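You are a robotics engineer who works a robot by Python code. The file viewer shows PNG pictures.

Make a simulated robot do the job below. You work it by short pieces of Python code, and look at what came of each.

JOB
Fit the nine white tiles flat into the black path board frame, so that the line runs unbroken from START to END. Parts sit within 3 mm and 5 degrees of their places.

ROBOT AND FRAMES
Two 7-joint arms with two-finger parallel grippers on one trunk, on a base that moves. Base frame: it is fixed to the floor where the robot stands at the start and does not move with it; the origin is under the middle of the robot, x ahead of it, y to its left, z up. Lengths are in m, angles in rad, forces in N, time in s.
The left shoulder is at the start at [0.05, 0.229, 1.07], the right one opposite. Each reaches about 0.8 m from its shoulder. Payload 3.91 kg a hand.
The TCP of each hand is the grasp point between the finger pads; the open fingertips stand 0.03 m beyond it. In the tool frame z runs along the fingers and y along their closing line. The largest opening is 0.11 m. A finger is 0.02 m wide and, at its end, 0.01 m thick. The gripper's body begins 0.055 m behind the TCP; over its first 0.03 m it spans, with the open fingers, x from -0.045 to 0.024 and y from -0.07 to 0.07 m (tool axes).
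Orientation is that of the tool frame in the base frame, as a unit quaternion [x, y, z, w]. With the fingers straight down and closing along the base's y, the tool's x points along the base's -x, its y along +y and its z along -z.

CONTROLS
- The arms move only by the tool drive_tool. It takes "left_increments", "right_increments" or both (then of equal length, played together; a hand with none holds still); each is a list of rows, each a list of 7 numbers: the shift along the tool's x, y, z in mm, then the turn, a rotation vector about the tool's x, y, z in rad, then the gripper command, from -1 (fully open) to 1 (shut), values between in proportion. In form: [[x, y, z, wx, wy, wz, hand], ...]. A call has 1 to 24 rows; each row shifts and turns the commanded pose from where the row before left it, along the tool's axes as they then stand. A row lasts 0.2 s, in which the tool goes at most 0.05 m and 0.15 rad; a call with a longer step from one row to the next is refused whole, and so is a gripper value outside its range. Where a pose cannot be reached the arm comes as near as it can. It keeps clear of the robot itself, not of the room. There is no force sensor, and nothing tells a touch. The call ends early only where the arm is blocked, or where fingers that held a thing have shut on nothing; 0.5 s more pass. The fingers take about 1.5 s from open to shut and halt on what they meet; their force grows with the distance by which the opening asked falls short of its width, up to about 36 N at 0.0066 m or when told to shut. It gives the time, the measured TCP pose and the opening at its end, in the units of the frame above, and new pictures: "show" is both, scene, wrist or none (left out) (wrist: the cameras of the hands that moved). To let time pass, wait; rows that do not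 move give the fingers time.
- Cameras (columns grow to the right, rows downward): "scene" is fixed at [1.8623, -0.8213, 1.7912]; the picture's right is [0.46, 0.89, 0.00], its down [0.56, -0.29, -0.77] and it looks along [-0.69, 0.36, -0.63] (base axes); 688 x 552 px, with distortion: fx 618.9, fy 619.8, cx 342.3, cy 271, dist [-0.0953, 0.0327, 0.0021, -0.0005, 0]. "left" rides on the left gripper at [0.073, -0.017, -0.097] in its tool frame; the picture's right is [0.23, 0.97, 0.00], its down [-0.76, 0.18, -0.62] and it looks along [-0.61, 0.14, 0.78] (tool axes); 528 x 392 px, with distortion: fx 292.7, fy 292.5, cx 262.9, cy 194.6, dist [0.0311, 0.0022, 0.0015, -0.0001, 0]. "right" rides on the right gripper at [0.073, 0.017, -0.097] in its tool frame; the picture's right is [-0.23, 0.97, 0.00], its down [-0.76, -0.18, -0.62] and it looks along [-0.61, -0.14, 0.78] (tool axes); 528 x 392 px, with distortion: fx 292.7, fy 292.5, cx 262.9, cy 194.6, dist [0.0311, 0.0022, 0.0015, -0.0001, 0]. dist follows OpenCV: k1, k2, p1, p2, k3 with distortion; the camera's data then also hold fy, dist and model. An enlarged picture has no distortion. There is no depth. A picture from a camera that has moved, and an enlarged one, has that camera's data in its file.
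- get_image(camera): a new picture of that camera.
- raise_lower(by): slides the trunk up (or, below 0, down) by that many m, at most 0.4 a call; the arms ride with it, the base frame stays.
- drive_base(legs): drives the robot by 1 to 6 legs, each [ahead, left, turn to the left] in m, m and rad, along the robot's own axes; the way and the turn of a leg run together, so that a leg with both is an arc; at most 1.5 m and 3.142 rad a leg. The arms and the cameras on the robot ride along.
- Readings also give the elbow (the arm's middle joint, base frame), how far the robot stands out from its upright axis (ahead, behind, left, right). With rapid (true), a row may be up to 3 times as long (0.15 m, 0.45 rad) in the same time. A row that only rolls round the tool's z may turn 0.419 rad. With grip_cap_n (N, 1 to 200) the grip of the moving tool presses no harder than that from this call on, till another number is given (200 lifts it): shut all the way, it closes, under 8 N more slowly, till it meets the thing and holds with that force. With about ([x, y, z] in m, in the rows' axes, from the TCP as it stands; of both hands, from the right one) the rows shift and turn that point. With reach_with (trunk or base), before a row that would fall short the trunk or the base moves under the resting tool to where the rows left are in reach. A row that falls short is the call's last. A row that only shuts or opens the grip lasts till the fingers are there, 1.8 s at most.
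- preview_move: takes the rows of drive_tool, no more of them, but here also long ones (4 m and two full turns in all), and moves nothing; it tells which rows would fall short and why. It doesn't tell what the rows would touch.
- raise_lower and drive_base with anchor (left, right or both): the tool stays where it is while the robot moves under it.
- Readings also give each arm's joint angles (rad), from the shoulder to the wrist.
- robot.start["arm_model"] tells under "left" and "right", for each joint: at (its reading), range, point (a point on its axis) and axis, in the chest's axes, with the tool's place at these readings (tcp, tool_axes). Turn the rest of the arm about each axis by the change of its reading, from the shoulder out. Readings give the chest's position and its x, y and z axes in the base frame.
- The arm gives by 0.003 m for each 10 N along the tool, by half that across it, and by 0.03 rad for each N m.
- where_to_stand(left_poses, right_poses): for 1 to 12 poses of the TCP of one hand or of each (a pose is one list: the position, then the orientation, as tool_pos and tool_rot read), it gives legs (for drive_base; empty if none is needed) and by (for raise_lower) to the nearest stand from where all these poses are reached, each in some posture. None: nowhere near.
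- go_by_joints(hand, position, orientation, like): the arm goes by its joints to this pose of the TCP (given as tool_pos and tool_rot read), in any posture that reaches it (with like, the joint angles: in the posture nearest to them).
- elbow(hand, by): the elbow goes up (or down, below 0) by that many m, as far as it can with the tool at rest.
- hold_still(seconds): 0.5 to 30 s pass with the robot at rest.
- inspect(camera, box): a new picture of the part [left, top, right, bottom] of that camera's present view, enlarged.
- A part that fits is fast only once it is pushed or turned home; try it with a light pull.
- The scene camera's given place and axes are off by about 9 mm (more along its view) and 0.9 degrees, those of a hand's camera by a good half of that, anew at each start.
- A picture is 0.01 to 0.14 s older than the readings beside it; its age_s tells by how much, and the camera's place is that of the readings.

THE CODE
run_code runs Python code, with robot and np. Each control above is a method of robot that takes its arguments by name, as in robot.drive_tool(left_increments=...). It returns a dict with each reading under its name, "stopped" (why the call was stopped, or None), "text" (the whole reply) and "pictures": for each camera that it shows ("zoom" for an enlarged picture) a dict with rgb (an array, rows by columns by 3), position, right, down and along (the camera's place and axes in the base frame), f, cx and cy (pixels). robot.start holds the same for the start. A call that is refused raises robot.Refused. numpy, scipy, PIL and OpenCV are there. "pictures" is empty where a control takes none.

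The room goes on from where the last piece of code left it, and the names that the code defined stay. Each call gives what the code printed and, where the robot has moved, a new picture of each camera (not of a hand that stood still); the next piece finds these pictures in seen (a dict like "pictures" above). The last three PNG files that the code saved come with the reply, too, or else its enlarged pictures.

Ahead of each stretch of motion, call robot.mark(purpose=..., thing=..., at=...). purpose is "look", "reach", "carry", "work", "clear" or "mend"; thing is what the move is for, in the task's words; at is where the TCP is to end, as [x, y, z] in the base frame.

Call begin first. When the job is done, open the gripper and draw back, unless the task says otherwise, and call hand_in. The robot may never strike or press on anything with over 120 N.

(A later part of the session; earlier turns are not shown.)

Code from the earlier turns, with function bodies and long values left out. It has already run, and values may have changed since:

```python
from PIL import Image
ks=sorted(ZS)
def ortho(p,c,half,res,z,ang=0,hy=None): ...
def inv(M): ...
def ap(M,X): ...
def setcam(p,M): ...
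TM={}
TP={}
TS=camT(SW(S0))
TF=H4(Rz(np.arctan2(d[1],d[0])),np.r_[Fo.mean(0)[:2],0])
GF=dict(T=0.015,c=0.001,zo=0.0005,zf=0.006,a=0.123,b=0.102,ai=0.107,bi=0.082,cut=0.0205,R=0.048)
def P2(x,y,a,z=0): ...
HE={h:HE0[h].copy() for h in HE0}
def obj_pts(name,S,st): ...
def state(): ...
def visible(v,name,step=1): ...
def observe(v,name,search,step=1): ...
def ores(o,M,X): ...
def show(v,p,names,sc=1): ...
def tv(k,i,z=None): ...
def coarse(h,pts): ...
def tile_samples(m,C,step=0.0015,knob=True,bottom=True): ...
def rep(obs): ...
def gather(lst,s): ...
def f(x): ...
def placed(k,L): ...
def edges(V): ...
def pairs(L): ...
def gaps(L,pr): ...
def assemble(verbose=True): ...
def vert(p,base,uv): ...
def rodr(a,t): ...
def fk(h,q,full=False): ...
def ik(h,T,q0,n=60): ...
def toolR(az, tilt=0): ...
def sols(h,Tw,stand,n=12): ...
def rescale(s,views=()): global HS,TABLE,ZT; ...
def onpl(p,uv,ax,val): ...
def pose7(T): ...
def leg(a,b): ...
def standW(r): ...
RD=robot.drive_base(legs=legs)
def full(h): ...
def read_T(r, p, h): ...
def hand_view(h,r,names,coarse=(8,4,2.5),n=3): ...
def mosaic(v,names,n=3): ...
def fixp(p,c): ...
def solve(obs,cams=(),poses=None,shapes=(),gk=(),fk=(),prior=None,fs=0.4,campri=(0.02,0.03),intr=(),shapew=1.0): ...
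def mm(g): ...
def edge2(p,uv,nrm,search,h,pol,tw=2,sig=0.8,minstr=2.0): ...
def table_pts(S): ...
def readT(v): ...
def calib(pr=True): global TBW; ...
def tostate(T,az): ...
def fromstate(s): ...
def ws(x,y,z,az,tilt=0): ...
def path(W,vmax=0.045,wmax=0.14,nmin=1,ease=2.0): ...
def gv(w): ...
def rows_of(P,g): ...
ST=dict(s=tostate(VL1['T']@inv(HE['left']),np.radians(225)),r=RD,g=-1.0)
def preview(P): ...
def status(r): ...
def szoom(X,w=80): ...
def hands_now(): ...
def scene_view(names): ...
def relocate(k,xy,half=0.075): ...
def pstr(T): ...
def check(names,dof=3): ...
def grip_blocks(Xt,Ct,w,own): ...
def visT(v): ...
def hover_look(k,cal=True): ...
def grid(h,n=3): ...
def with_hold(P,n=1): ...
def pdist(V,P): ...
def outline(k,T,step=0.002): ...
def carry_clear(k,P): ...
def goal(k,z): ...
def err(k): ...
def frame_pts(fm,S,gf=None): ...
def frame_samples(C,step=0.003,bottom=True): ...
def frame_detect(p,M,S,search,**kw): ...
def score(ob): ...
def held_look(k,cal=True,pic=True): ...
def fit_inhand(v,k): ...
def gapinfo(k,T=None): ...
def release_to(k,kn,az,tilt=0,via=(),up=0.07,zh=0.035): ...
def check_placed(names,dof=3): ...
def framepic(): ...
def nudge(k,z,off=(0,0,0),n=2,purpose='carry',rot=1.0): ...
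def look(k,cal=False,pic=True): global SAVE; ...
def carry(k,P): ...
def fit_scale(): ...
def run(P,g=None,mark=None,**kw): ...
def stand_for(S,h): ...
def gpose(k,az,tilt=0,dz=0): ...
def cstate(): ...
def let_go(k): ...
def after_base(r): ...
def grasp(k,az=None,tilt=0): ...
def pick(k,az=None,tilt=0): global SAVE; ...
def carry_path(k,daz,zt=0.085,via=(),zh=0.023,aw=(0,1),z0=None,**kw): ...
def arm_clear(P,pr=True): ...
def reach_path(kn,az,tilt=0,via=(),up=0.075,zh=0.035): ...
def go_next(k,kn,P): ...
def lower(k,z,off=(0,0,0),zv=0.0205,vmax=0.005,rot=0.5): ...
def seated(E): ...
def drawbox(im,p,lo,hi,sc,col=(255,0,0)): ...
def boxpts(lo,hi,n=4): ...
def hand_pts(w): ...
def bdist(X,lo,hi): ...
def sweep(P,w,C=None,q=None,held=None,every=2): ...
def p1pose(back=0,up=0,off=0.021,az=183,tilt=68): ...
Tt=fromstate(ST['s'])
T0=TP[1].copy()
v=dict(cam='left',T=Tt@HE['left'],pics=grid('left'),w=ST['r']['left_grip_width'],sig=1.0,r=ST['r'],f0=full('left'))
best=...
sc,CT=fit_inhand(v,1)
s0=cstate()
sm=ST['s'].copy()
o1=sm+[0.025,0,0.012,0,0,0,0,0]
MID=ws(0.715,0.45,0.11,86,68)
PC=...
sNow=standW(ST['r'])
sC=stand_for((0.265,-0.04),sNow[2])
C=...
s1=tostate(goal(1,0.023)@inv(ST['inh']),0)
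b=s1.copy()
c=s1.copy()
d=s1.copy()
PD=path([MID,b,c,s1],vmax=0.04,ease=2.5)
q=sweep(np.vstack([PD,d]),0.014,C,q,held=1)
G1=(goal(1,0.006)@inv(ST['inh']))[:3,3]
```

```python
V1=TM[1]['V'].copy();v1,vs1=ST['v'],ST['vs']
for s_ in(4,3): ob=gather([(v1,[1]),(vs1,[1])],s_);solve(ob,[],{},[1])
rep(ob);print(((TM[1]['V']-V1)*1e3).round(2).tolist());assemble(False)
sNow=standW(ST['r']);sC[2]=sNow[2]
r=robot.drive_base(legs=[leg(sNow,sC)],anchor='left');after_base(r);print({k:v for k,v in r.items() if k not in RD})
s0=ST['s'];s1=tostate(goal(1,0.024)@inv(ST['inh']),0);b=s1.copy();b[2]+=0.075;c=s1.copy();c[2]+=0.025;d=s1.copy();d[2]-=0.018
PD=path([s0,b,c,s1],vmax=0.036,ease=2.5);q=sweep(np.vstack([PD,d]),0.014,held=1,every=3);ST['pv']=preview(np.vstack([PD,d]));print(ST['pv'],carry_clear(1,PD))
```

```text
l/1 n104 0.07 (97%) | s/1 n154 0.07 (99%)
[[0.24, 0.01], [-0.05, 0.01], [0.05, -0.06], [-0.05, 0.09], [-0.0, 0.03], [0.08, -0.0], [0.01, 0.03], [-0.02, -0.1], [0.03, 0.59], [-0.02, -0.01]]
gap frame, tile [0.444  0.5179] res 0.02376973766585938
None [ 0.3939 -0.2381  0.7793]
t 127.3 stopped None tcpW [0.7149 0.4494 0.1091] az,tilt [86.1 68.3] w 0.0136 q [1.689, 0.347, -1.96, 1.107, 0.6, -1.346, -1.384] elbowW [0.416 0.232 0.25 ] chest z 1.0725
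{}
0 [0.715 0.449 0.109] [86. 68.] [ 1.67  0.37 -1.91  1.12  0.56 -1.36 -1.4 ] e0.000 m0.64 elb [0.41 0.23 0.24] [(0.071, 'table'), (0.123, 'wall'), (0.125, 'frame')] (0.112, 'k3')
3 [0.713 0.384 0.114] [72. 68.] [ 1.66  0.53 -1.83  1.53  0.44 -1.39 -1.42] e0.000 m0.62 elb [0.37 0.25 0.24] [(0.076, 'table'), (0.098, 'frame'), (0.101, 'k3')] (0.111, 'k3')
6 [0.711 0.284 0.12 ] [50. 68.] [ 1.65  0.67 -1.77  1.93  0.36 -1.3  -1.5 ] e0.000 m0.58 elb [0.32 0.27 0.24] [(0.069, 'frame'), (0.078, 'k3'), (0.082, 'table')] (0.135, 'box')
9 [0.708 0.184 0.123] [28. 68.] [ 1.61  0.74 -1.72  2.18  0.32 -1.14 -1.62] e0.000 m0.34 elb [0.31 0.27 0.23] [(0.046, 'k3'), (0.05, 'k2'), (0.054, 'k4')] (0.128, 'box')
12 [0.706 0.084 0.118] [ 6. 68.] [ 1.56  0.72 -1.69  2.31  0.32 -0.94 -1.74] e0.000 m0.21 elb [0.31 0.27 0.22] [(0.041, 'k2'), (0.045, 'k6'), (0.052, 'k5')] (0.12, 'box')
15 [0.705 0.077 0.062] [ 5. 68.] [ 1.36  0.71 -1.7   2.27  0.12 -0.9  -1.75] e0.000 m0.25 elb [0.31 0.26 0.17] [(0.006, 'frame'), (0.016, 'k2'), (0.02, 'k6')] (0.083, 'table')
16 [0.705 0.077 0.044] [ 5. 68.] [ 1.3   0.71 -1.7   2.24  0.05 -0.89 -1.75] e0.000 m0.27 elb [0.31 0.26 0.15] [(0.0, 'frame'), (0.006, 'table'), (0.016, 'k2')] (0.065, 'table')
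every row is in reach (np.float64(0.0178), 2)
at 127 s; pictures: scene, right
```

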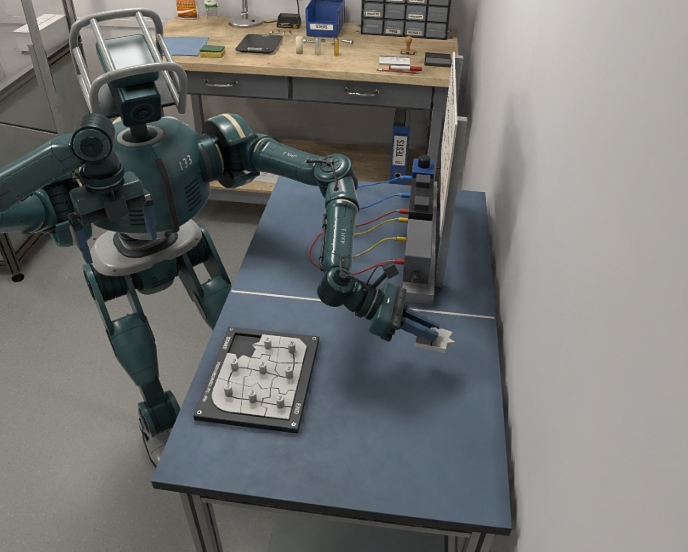

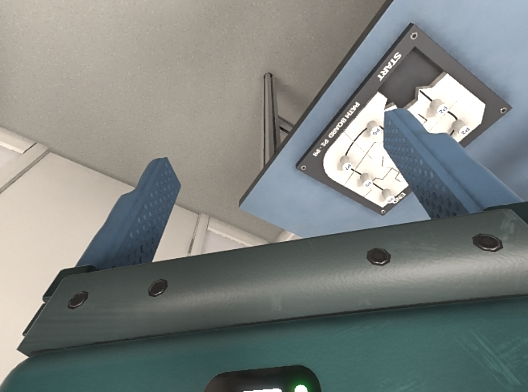

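```python
carry(1,PD)
```

```text
t 130.8 stopped None tcpW [0.7061 0.0777 0.0624] az,tilt [ 4.7 67.9] w 0.0136 q [1.663, 0.63, -2.014, 2.255, 0.03, -0.878, -1.426] elbowW [0.332 0.263 0.243] chest z 1.0723
l/F n221 0.32 (99%) | l/T n30 0.86 (73%) | l/2 n185 0.48 (85%) | l/3 n185 0.40 (92%) | l/4 n216 0.33 (93%) | l/5 n212 0.22 (95%) | l/6 n167 0.30 (88%) | l/7 n196 0.30 (89%) | l/8 n152 0.22 (93%) | l/9 n103 0.36 (94%) | l/1 n101 0.25 (82%) | s/1 n249 0.17 (97%)
fit 0.68 tile [727.99  78.31  23.92] yaw -0.03 tilt [0.29 0.27] sd [0.04 0.03 0.04 0.17 0.13 0.08] 
slip in hand [ 0.  -0.1 -0.1 -3.5  1.9 -2.8] knob in tool [-4.46 -0.05 25.93]
seen - commanded [ 0.71 -0.42  0.09 -0.41 -3.26 -0.47]
P1 vs its place: [ 0.46 -0.58 23.92] yaw -0.19 tilt [0.29 0.27]
{'F': -0.14, 5: 1.24, 6: -0.25, 2: 0.05}
at 131 s; pictures: scene, left, a.png
```

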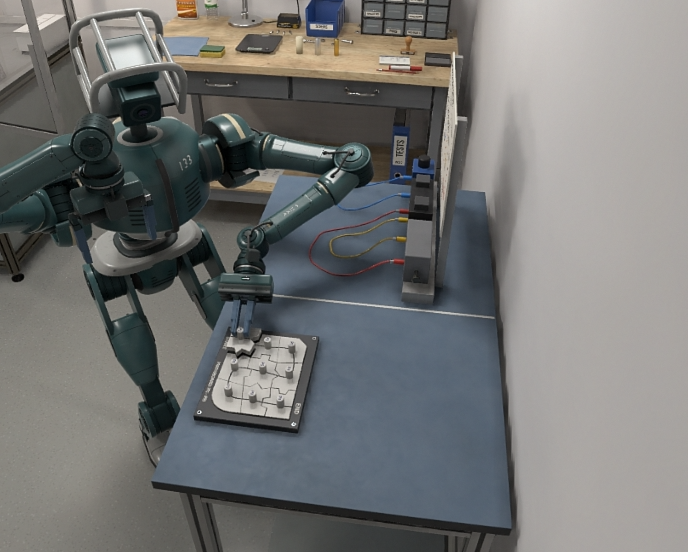

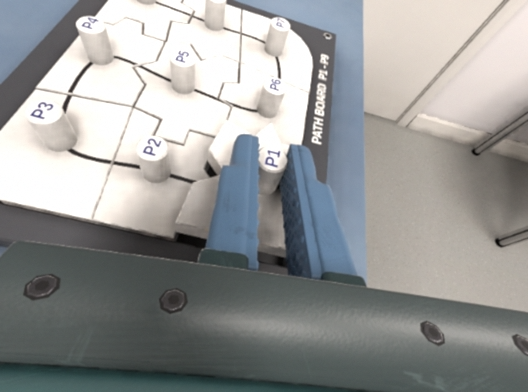

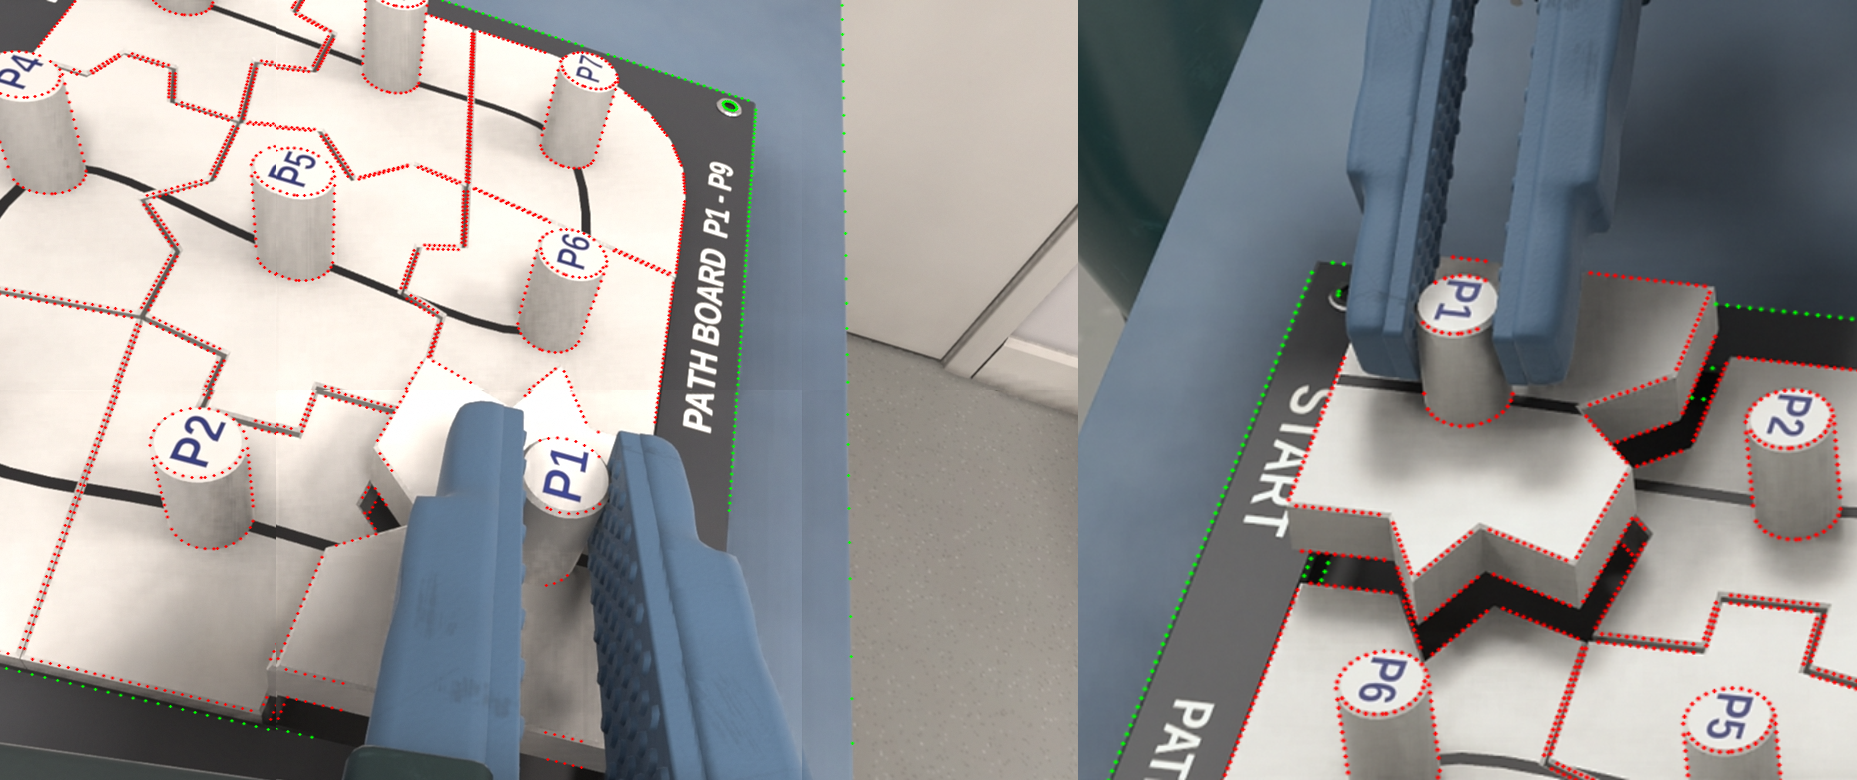

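```python
lower(1,0.0135,(0.05,0.1,0),vmax=0.004,rot=0.8);E=look(1)
```

```text
t 132.0 stopped None tcpW [0.705  0.0782 0.0511] az,tilt [ 4.7 68.3] w 0.0136 q [1.625, 0.634, -2.018, 2.244, -0.023, -0.878, -1.415] elbowW [0.333 0.263 0.228] chest z 1.0723
l/F n198 0.22 (96%) | l/T n29 0.82 (65%) | l/2 n173 1.33 (39%) | l/3 n170 0.25 (92%) | l/4 n208 0.34 (96%) | l/5 n212 0.19 (96%) | l/6 n179 0.24 (92%) | l/7 n181 0.26 (97%) | l/8 n116 0.21 (91%) | l/9 n69 0.91 (76%) | l/1 n98 0.44 (79%) | s/1 n177 0.14 (95%)
fit 0.62 tile [727.34  79.63  13.19] yaw -0.03 tilt [-0.1   0.25] sd [0.04 0.03 0.04 0.18 0.14 0.09] 
slip in hand [ 0.1 -0.1 -0.2 -0.6  1.1 -1.1] knob in tool [-4.64  0.03 25.92]
seen - commanded [-0.46  0.87 -0.18 -2.29  3.7  -1.15]
P1 vs its place: [-0.18  0.74 13.19] yaw -0.19 tilt [-0.1   0.25]
{'F': 0.15, 5: 1.08, 6: 0.59, 2: -0.19}
at 132 s; pictures: scene, left, a.png
```

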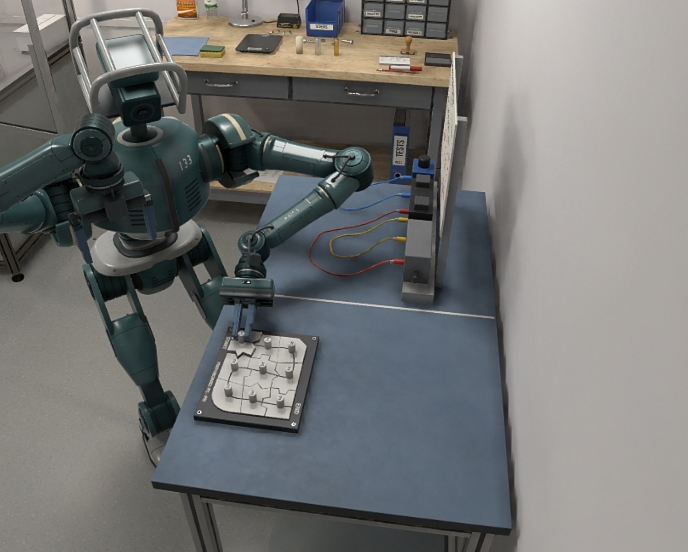

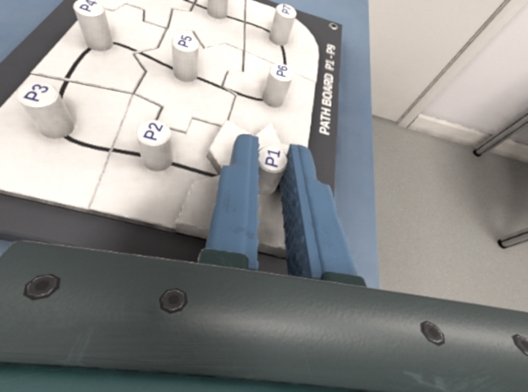

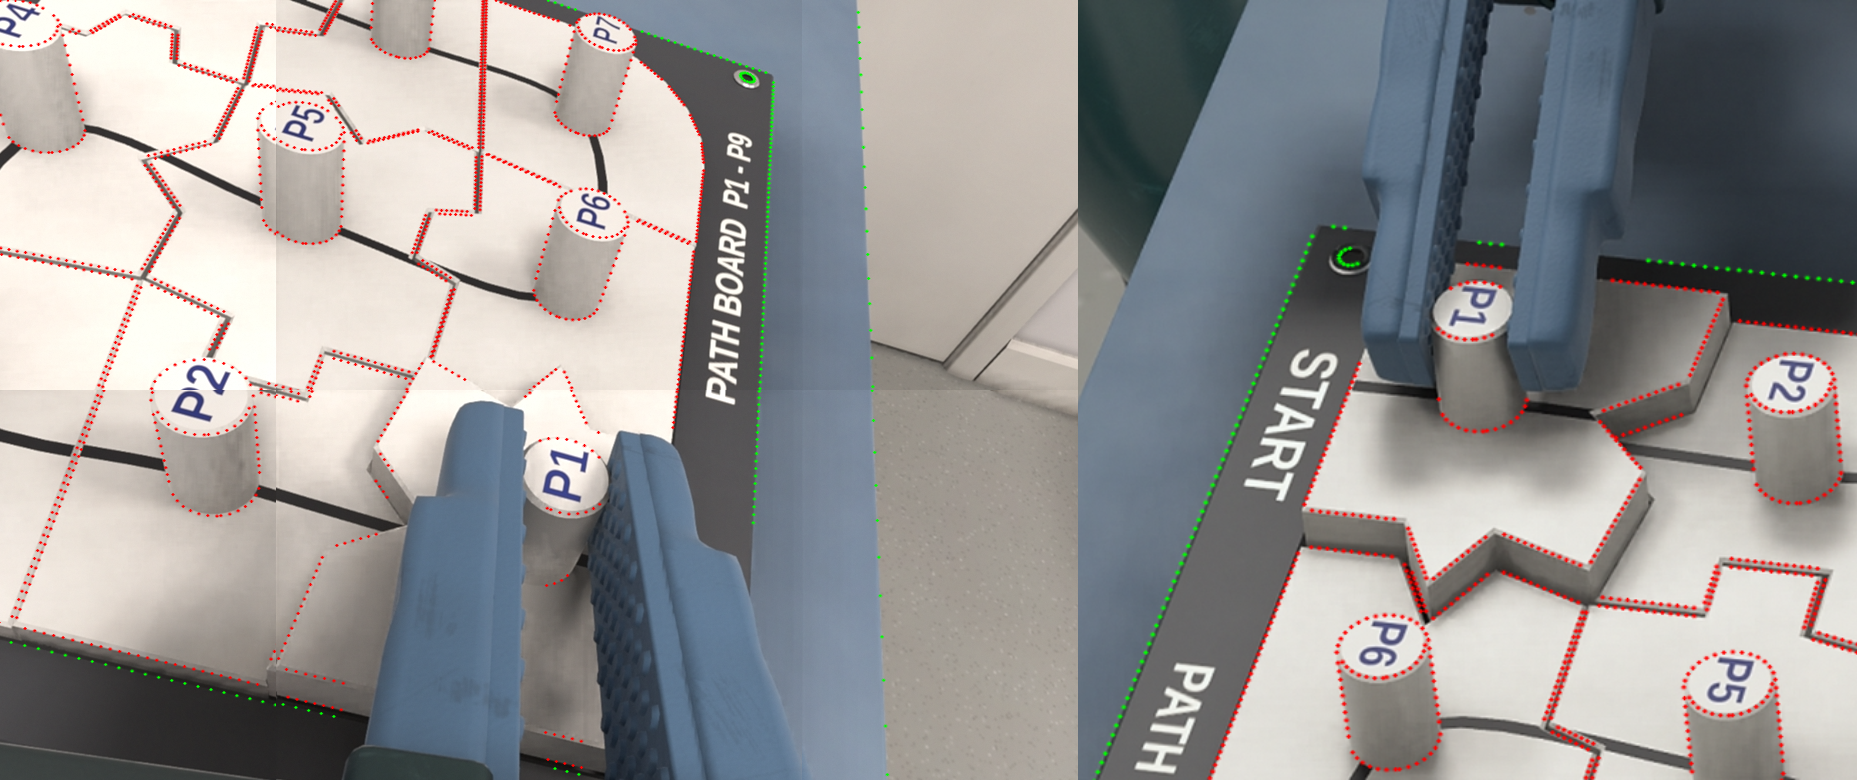

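```python
nudge(1,0.0057,(0.1,0.35,0),n=3,rot=0.7);E=look(1)
```

```text
nudge [ 0.34 -0.58 -7.47  3.34 -0.99  1.16]
t 132.9 stopped None tcpW [0.7063 0.0764 0.0439] az,tilt [ 5.4 68.3] w 0.0136 q [1.604, 0.62, -2.023, 2.238, -0.044, -0.902, -1.414] elbowW [0.335 0.262 0.224] chest z 1.0724
l/F n186 0.23 (96%) | l/T n28 1.01 (46%) | l/2 n206 1.58 (36%) | l/3 n161 0.23 (87%) | l/4 n167 0.28 (97%) | l/5 n221 0.22 (94%) | l/6 n209 0.30 (88%) | l/7 n139 0.25 (99%) | l/8 n78 0.17 (91%) | l/9 n32 0.40 (71%) | l/1 n89 0.13 (96%) | s/1 n167 0.15 (97%)
fit 0.87 tile [727.68  78.71   6.51] yaw 0.53 tilt [-0.09 -0.26] sd [0.04 0.03 0.04 0.18 0.12 0.08] 
slip in hand [-0.1  0.1  0.3  0.4 -1.3  1.1] knob in tool [-4.39 -0.05 25.67]
seen - commanded [ 0.18 -0.92  0.48  5.29  0.27  1.98]
P1 vs its place: [ 0.15 -0.17  6.51] yaw 0.37 tilt [-0.09 -0.26]
{'F': 0.11, 5: 1.09, 6: 0.44, 2: 0.24}
at 133 s; pictures: scene, left, a.png
```

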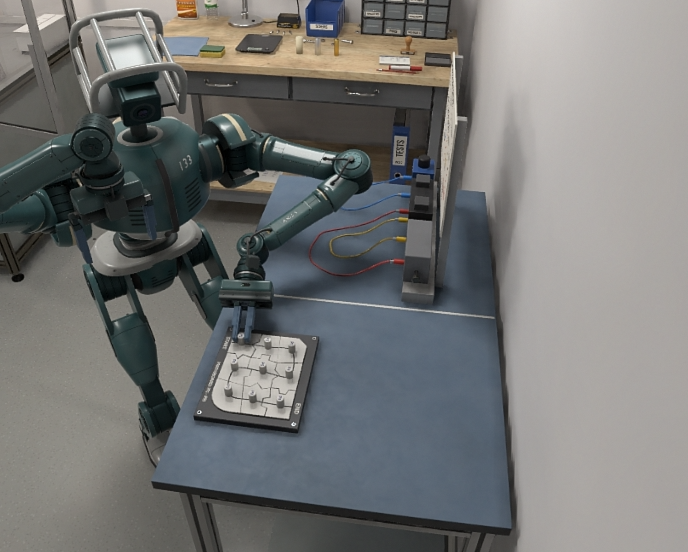

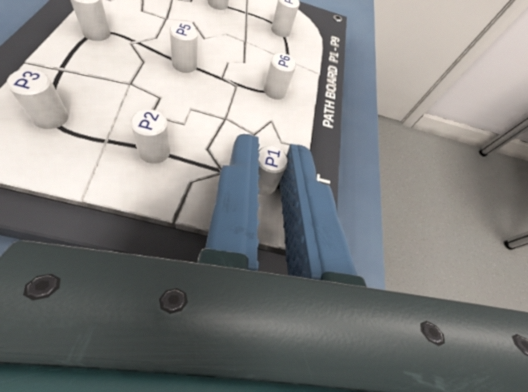

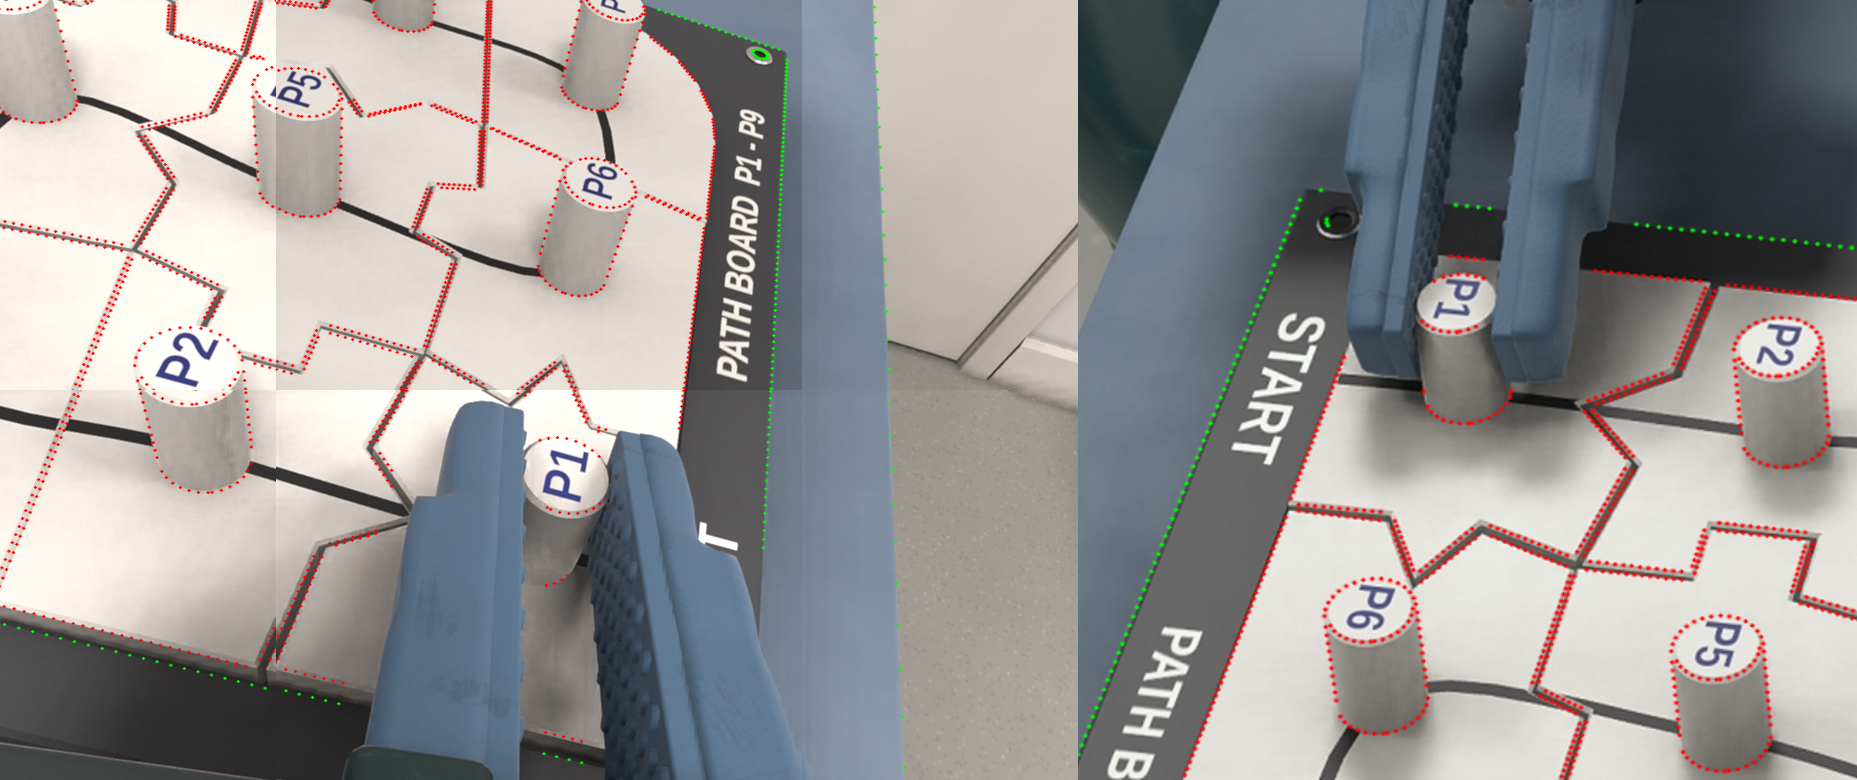

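```python
assert seated(E)
s0=ST['s'];PE=path([s0,s0+[-0.015,0,0.05,0,0,0,0,0],ws(0.675,0.095,0.16,10,52)],vmax=0.025,ease=2.5);t=preview(PE);print(t,len(PE));assert t.startswith('every')
let_go(1)
run(PE,[gv(0.028)]*3+[-1.0]*(len(PE)-4),('clear','tile P1'))
v=hand_view('left',ST['r'],['F']+ks);vs=scene_view(ks+['F'])
for s_ in(5,3,3): ob=gather([(v,['F']+ks),(vs,['F']+ks)],s_);solve(ob,[v],{**{k:6 for k in ks},'F':3})
rep(ob);print('frame',pstr(TF),'floor',GF['zf'])
for k in ks: err(k)
p=framepic();Image.fromarray(ortho(setcam(p,TS),TF[:2,3],0.135,0.00025,0.018,0,0.11)).save('top.png')
```

```text
every row is in reach 9
t 133.4 stopped None tcpW [0.7063 0.0764 0.0438] az,tilt [ 5.3 68.4] w 0.0276 q [1.604, 0.62, -2.023, 2.238, -0.042, -0.902, -1.414] elbowW [0.335 0.262 0.224] chest z 1.0723
t 135.6 stopped None tcpW [0.6743 0.0964 0.1587] az,tilt [ 9.9 51.9] w 0.1098 q [2.225, 0.654, -2.04, 2.288, 0.979, -0.787, -1.747] elbowW [0.293 0.228 0.368] chest z 1.0713
l/F n382 0.10 (100%) | l/1 n231 0.29 (95%) | l/2 n231 0.96 (51%) | l/3 n143 0.67 (59%) | l/4 n231 0.20 (87%) | l/5 n249 0.45 (77%) | l/6 n244 0.44 (86%) | l/7 n218 0.34 (78%) | l/8 n224 0.44 (82%) | l/9 n141 0.26 (97%)
l/F n381 0.10 (100%) | l/1 n230 0.22 (94%) | l/2 n231 0.19 (70%) | l/3 n142 0.34 (72%) | l/4 n231 0.16 (90%) | l/5 n250 0.40 (83%) | l/6 n244 0.46 (88%) | l/7 n218 0.36 (77%) | l/8 n224 0.43 (83%) | l/9 n138 0.23 (100%) | s/F n745 0.23 (100%) | s/1 n241 0.11 (96%) | s/2 n245 0.15 (86%) | s/3 n223 0.21 (79%) | s/4 n238 0.18 (94%) | s/5 n265 0.17 (95%) | s/6 n248 0.23 (91%) | s/7 n225 0.18 (96%) | s/8 n239 0.17 (96%) | s/9 n238 0.18 (96%)
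frame [799.55 134.91   0.  ] yaw 0.02 tilt [0. 0.] floor 0.006099454819998385
P1 vs its place: [ 0.17 -0.32  5.95] yaw 0.32 tilt [0.04 0.12]
P2 vs its place: [-0.07  0.49  5.93] yaw 0.17 tilt [0.01 0.12]
P3 vs its place: [-0.5   0.15  6.01] yaw -0.02 tilt [-0.04 -0.03]
P4 vs its place: [-0.09  0.51  6.06] yaw -0.03 tilt [-0.02 -0.02]
P5 vs its place: [0.17 0.15 5.91] yaw 0.11 tilt [-0.08  0.01]
P6 vs its place: [0.67 0.03 6.02] yaw -0.34 tilt [-0.18 -0.05]
P7 vs its place: [ 0.29 -0.45  6.11] yaw 0.08 tilt [-0.06 -0.03]
P8 vs its place: [ 0.22 -0.35  6.12] yaw 0.09 tilt [0.   0.17]
P9 vs its place: [0.4  0.26 6.18] yaw 0.18 tilt [-0.08 -0.1 ]
at 136 s; pictures: scene, left, f.png, top.png
```

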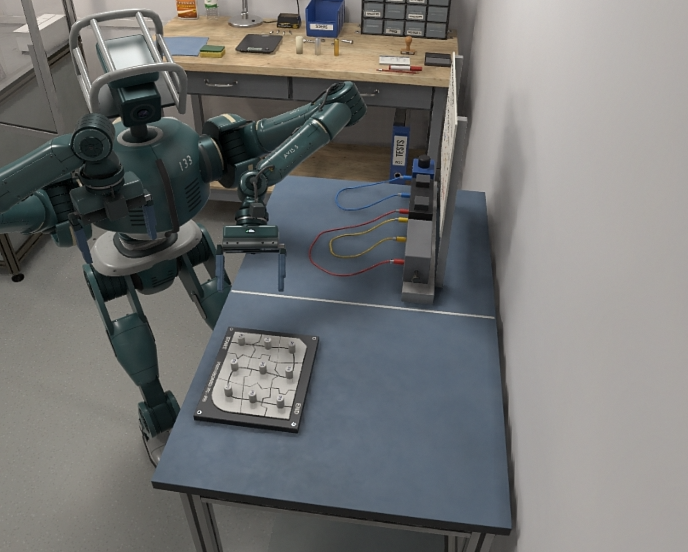

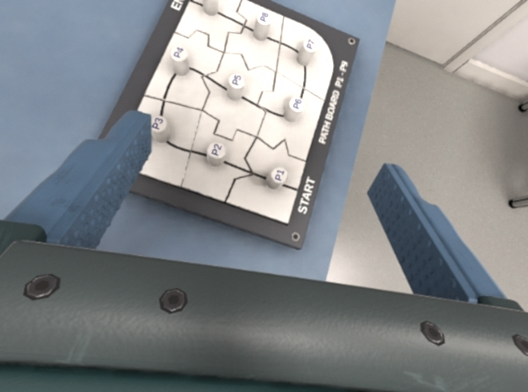

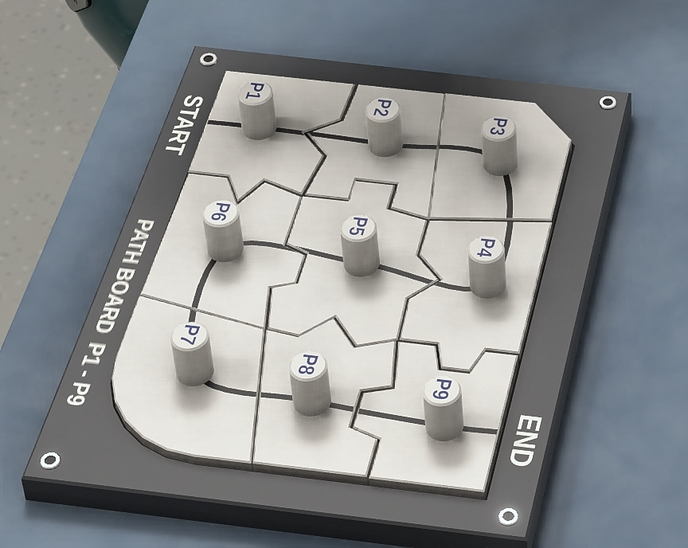

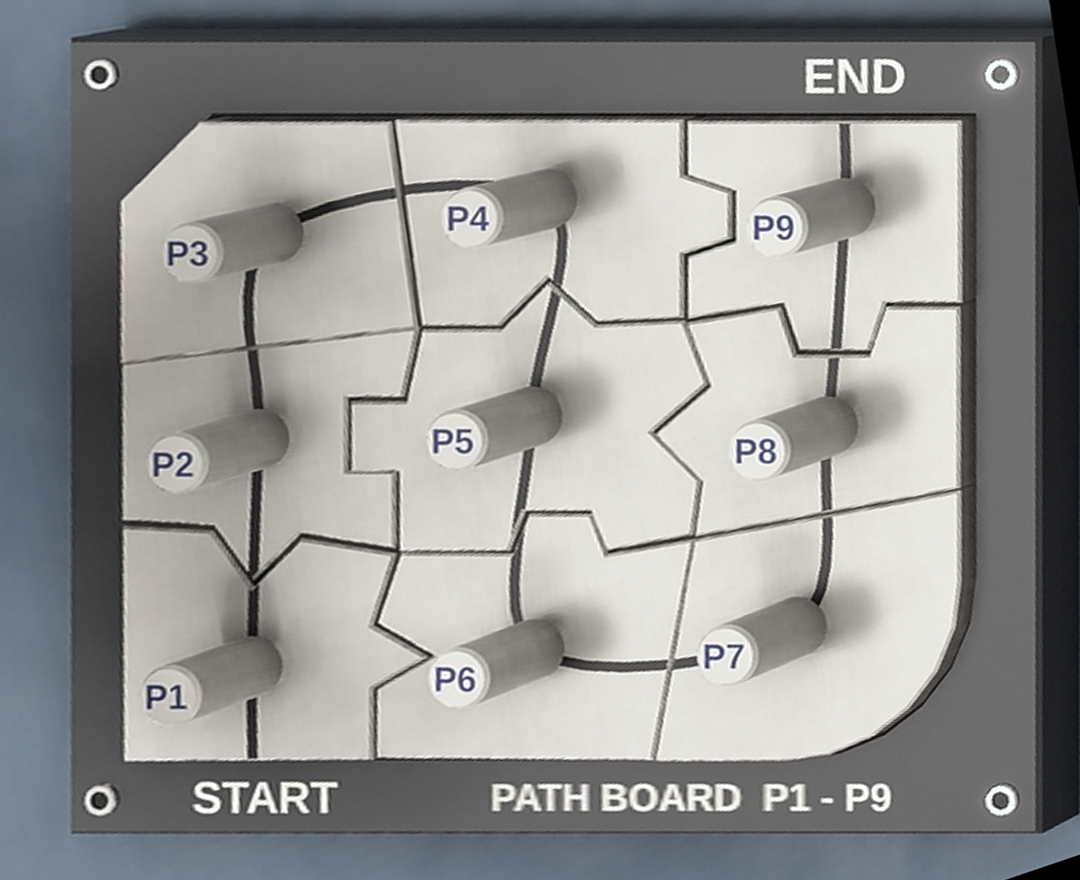

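Request:
hand_in()

```text
Handed in.
```

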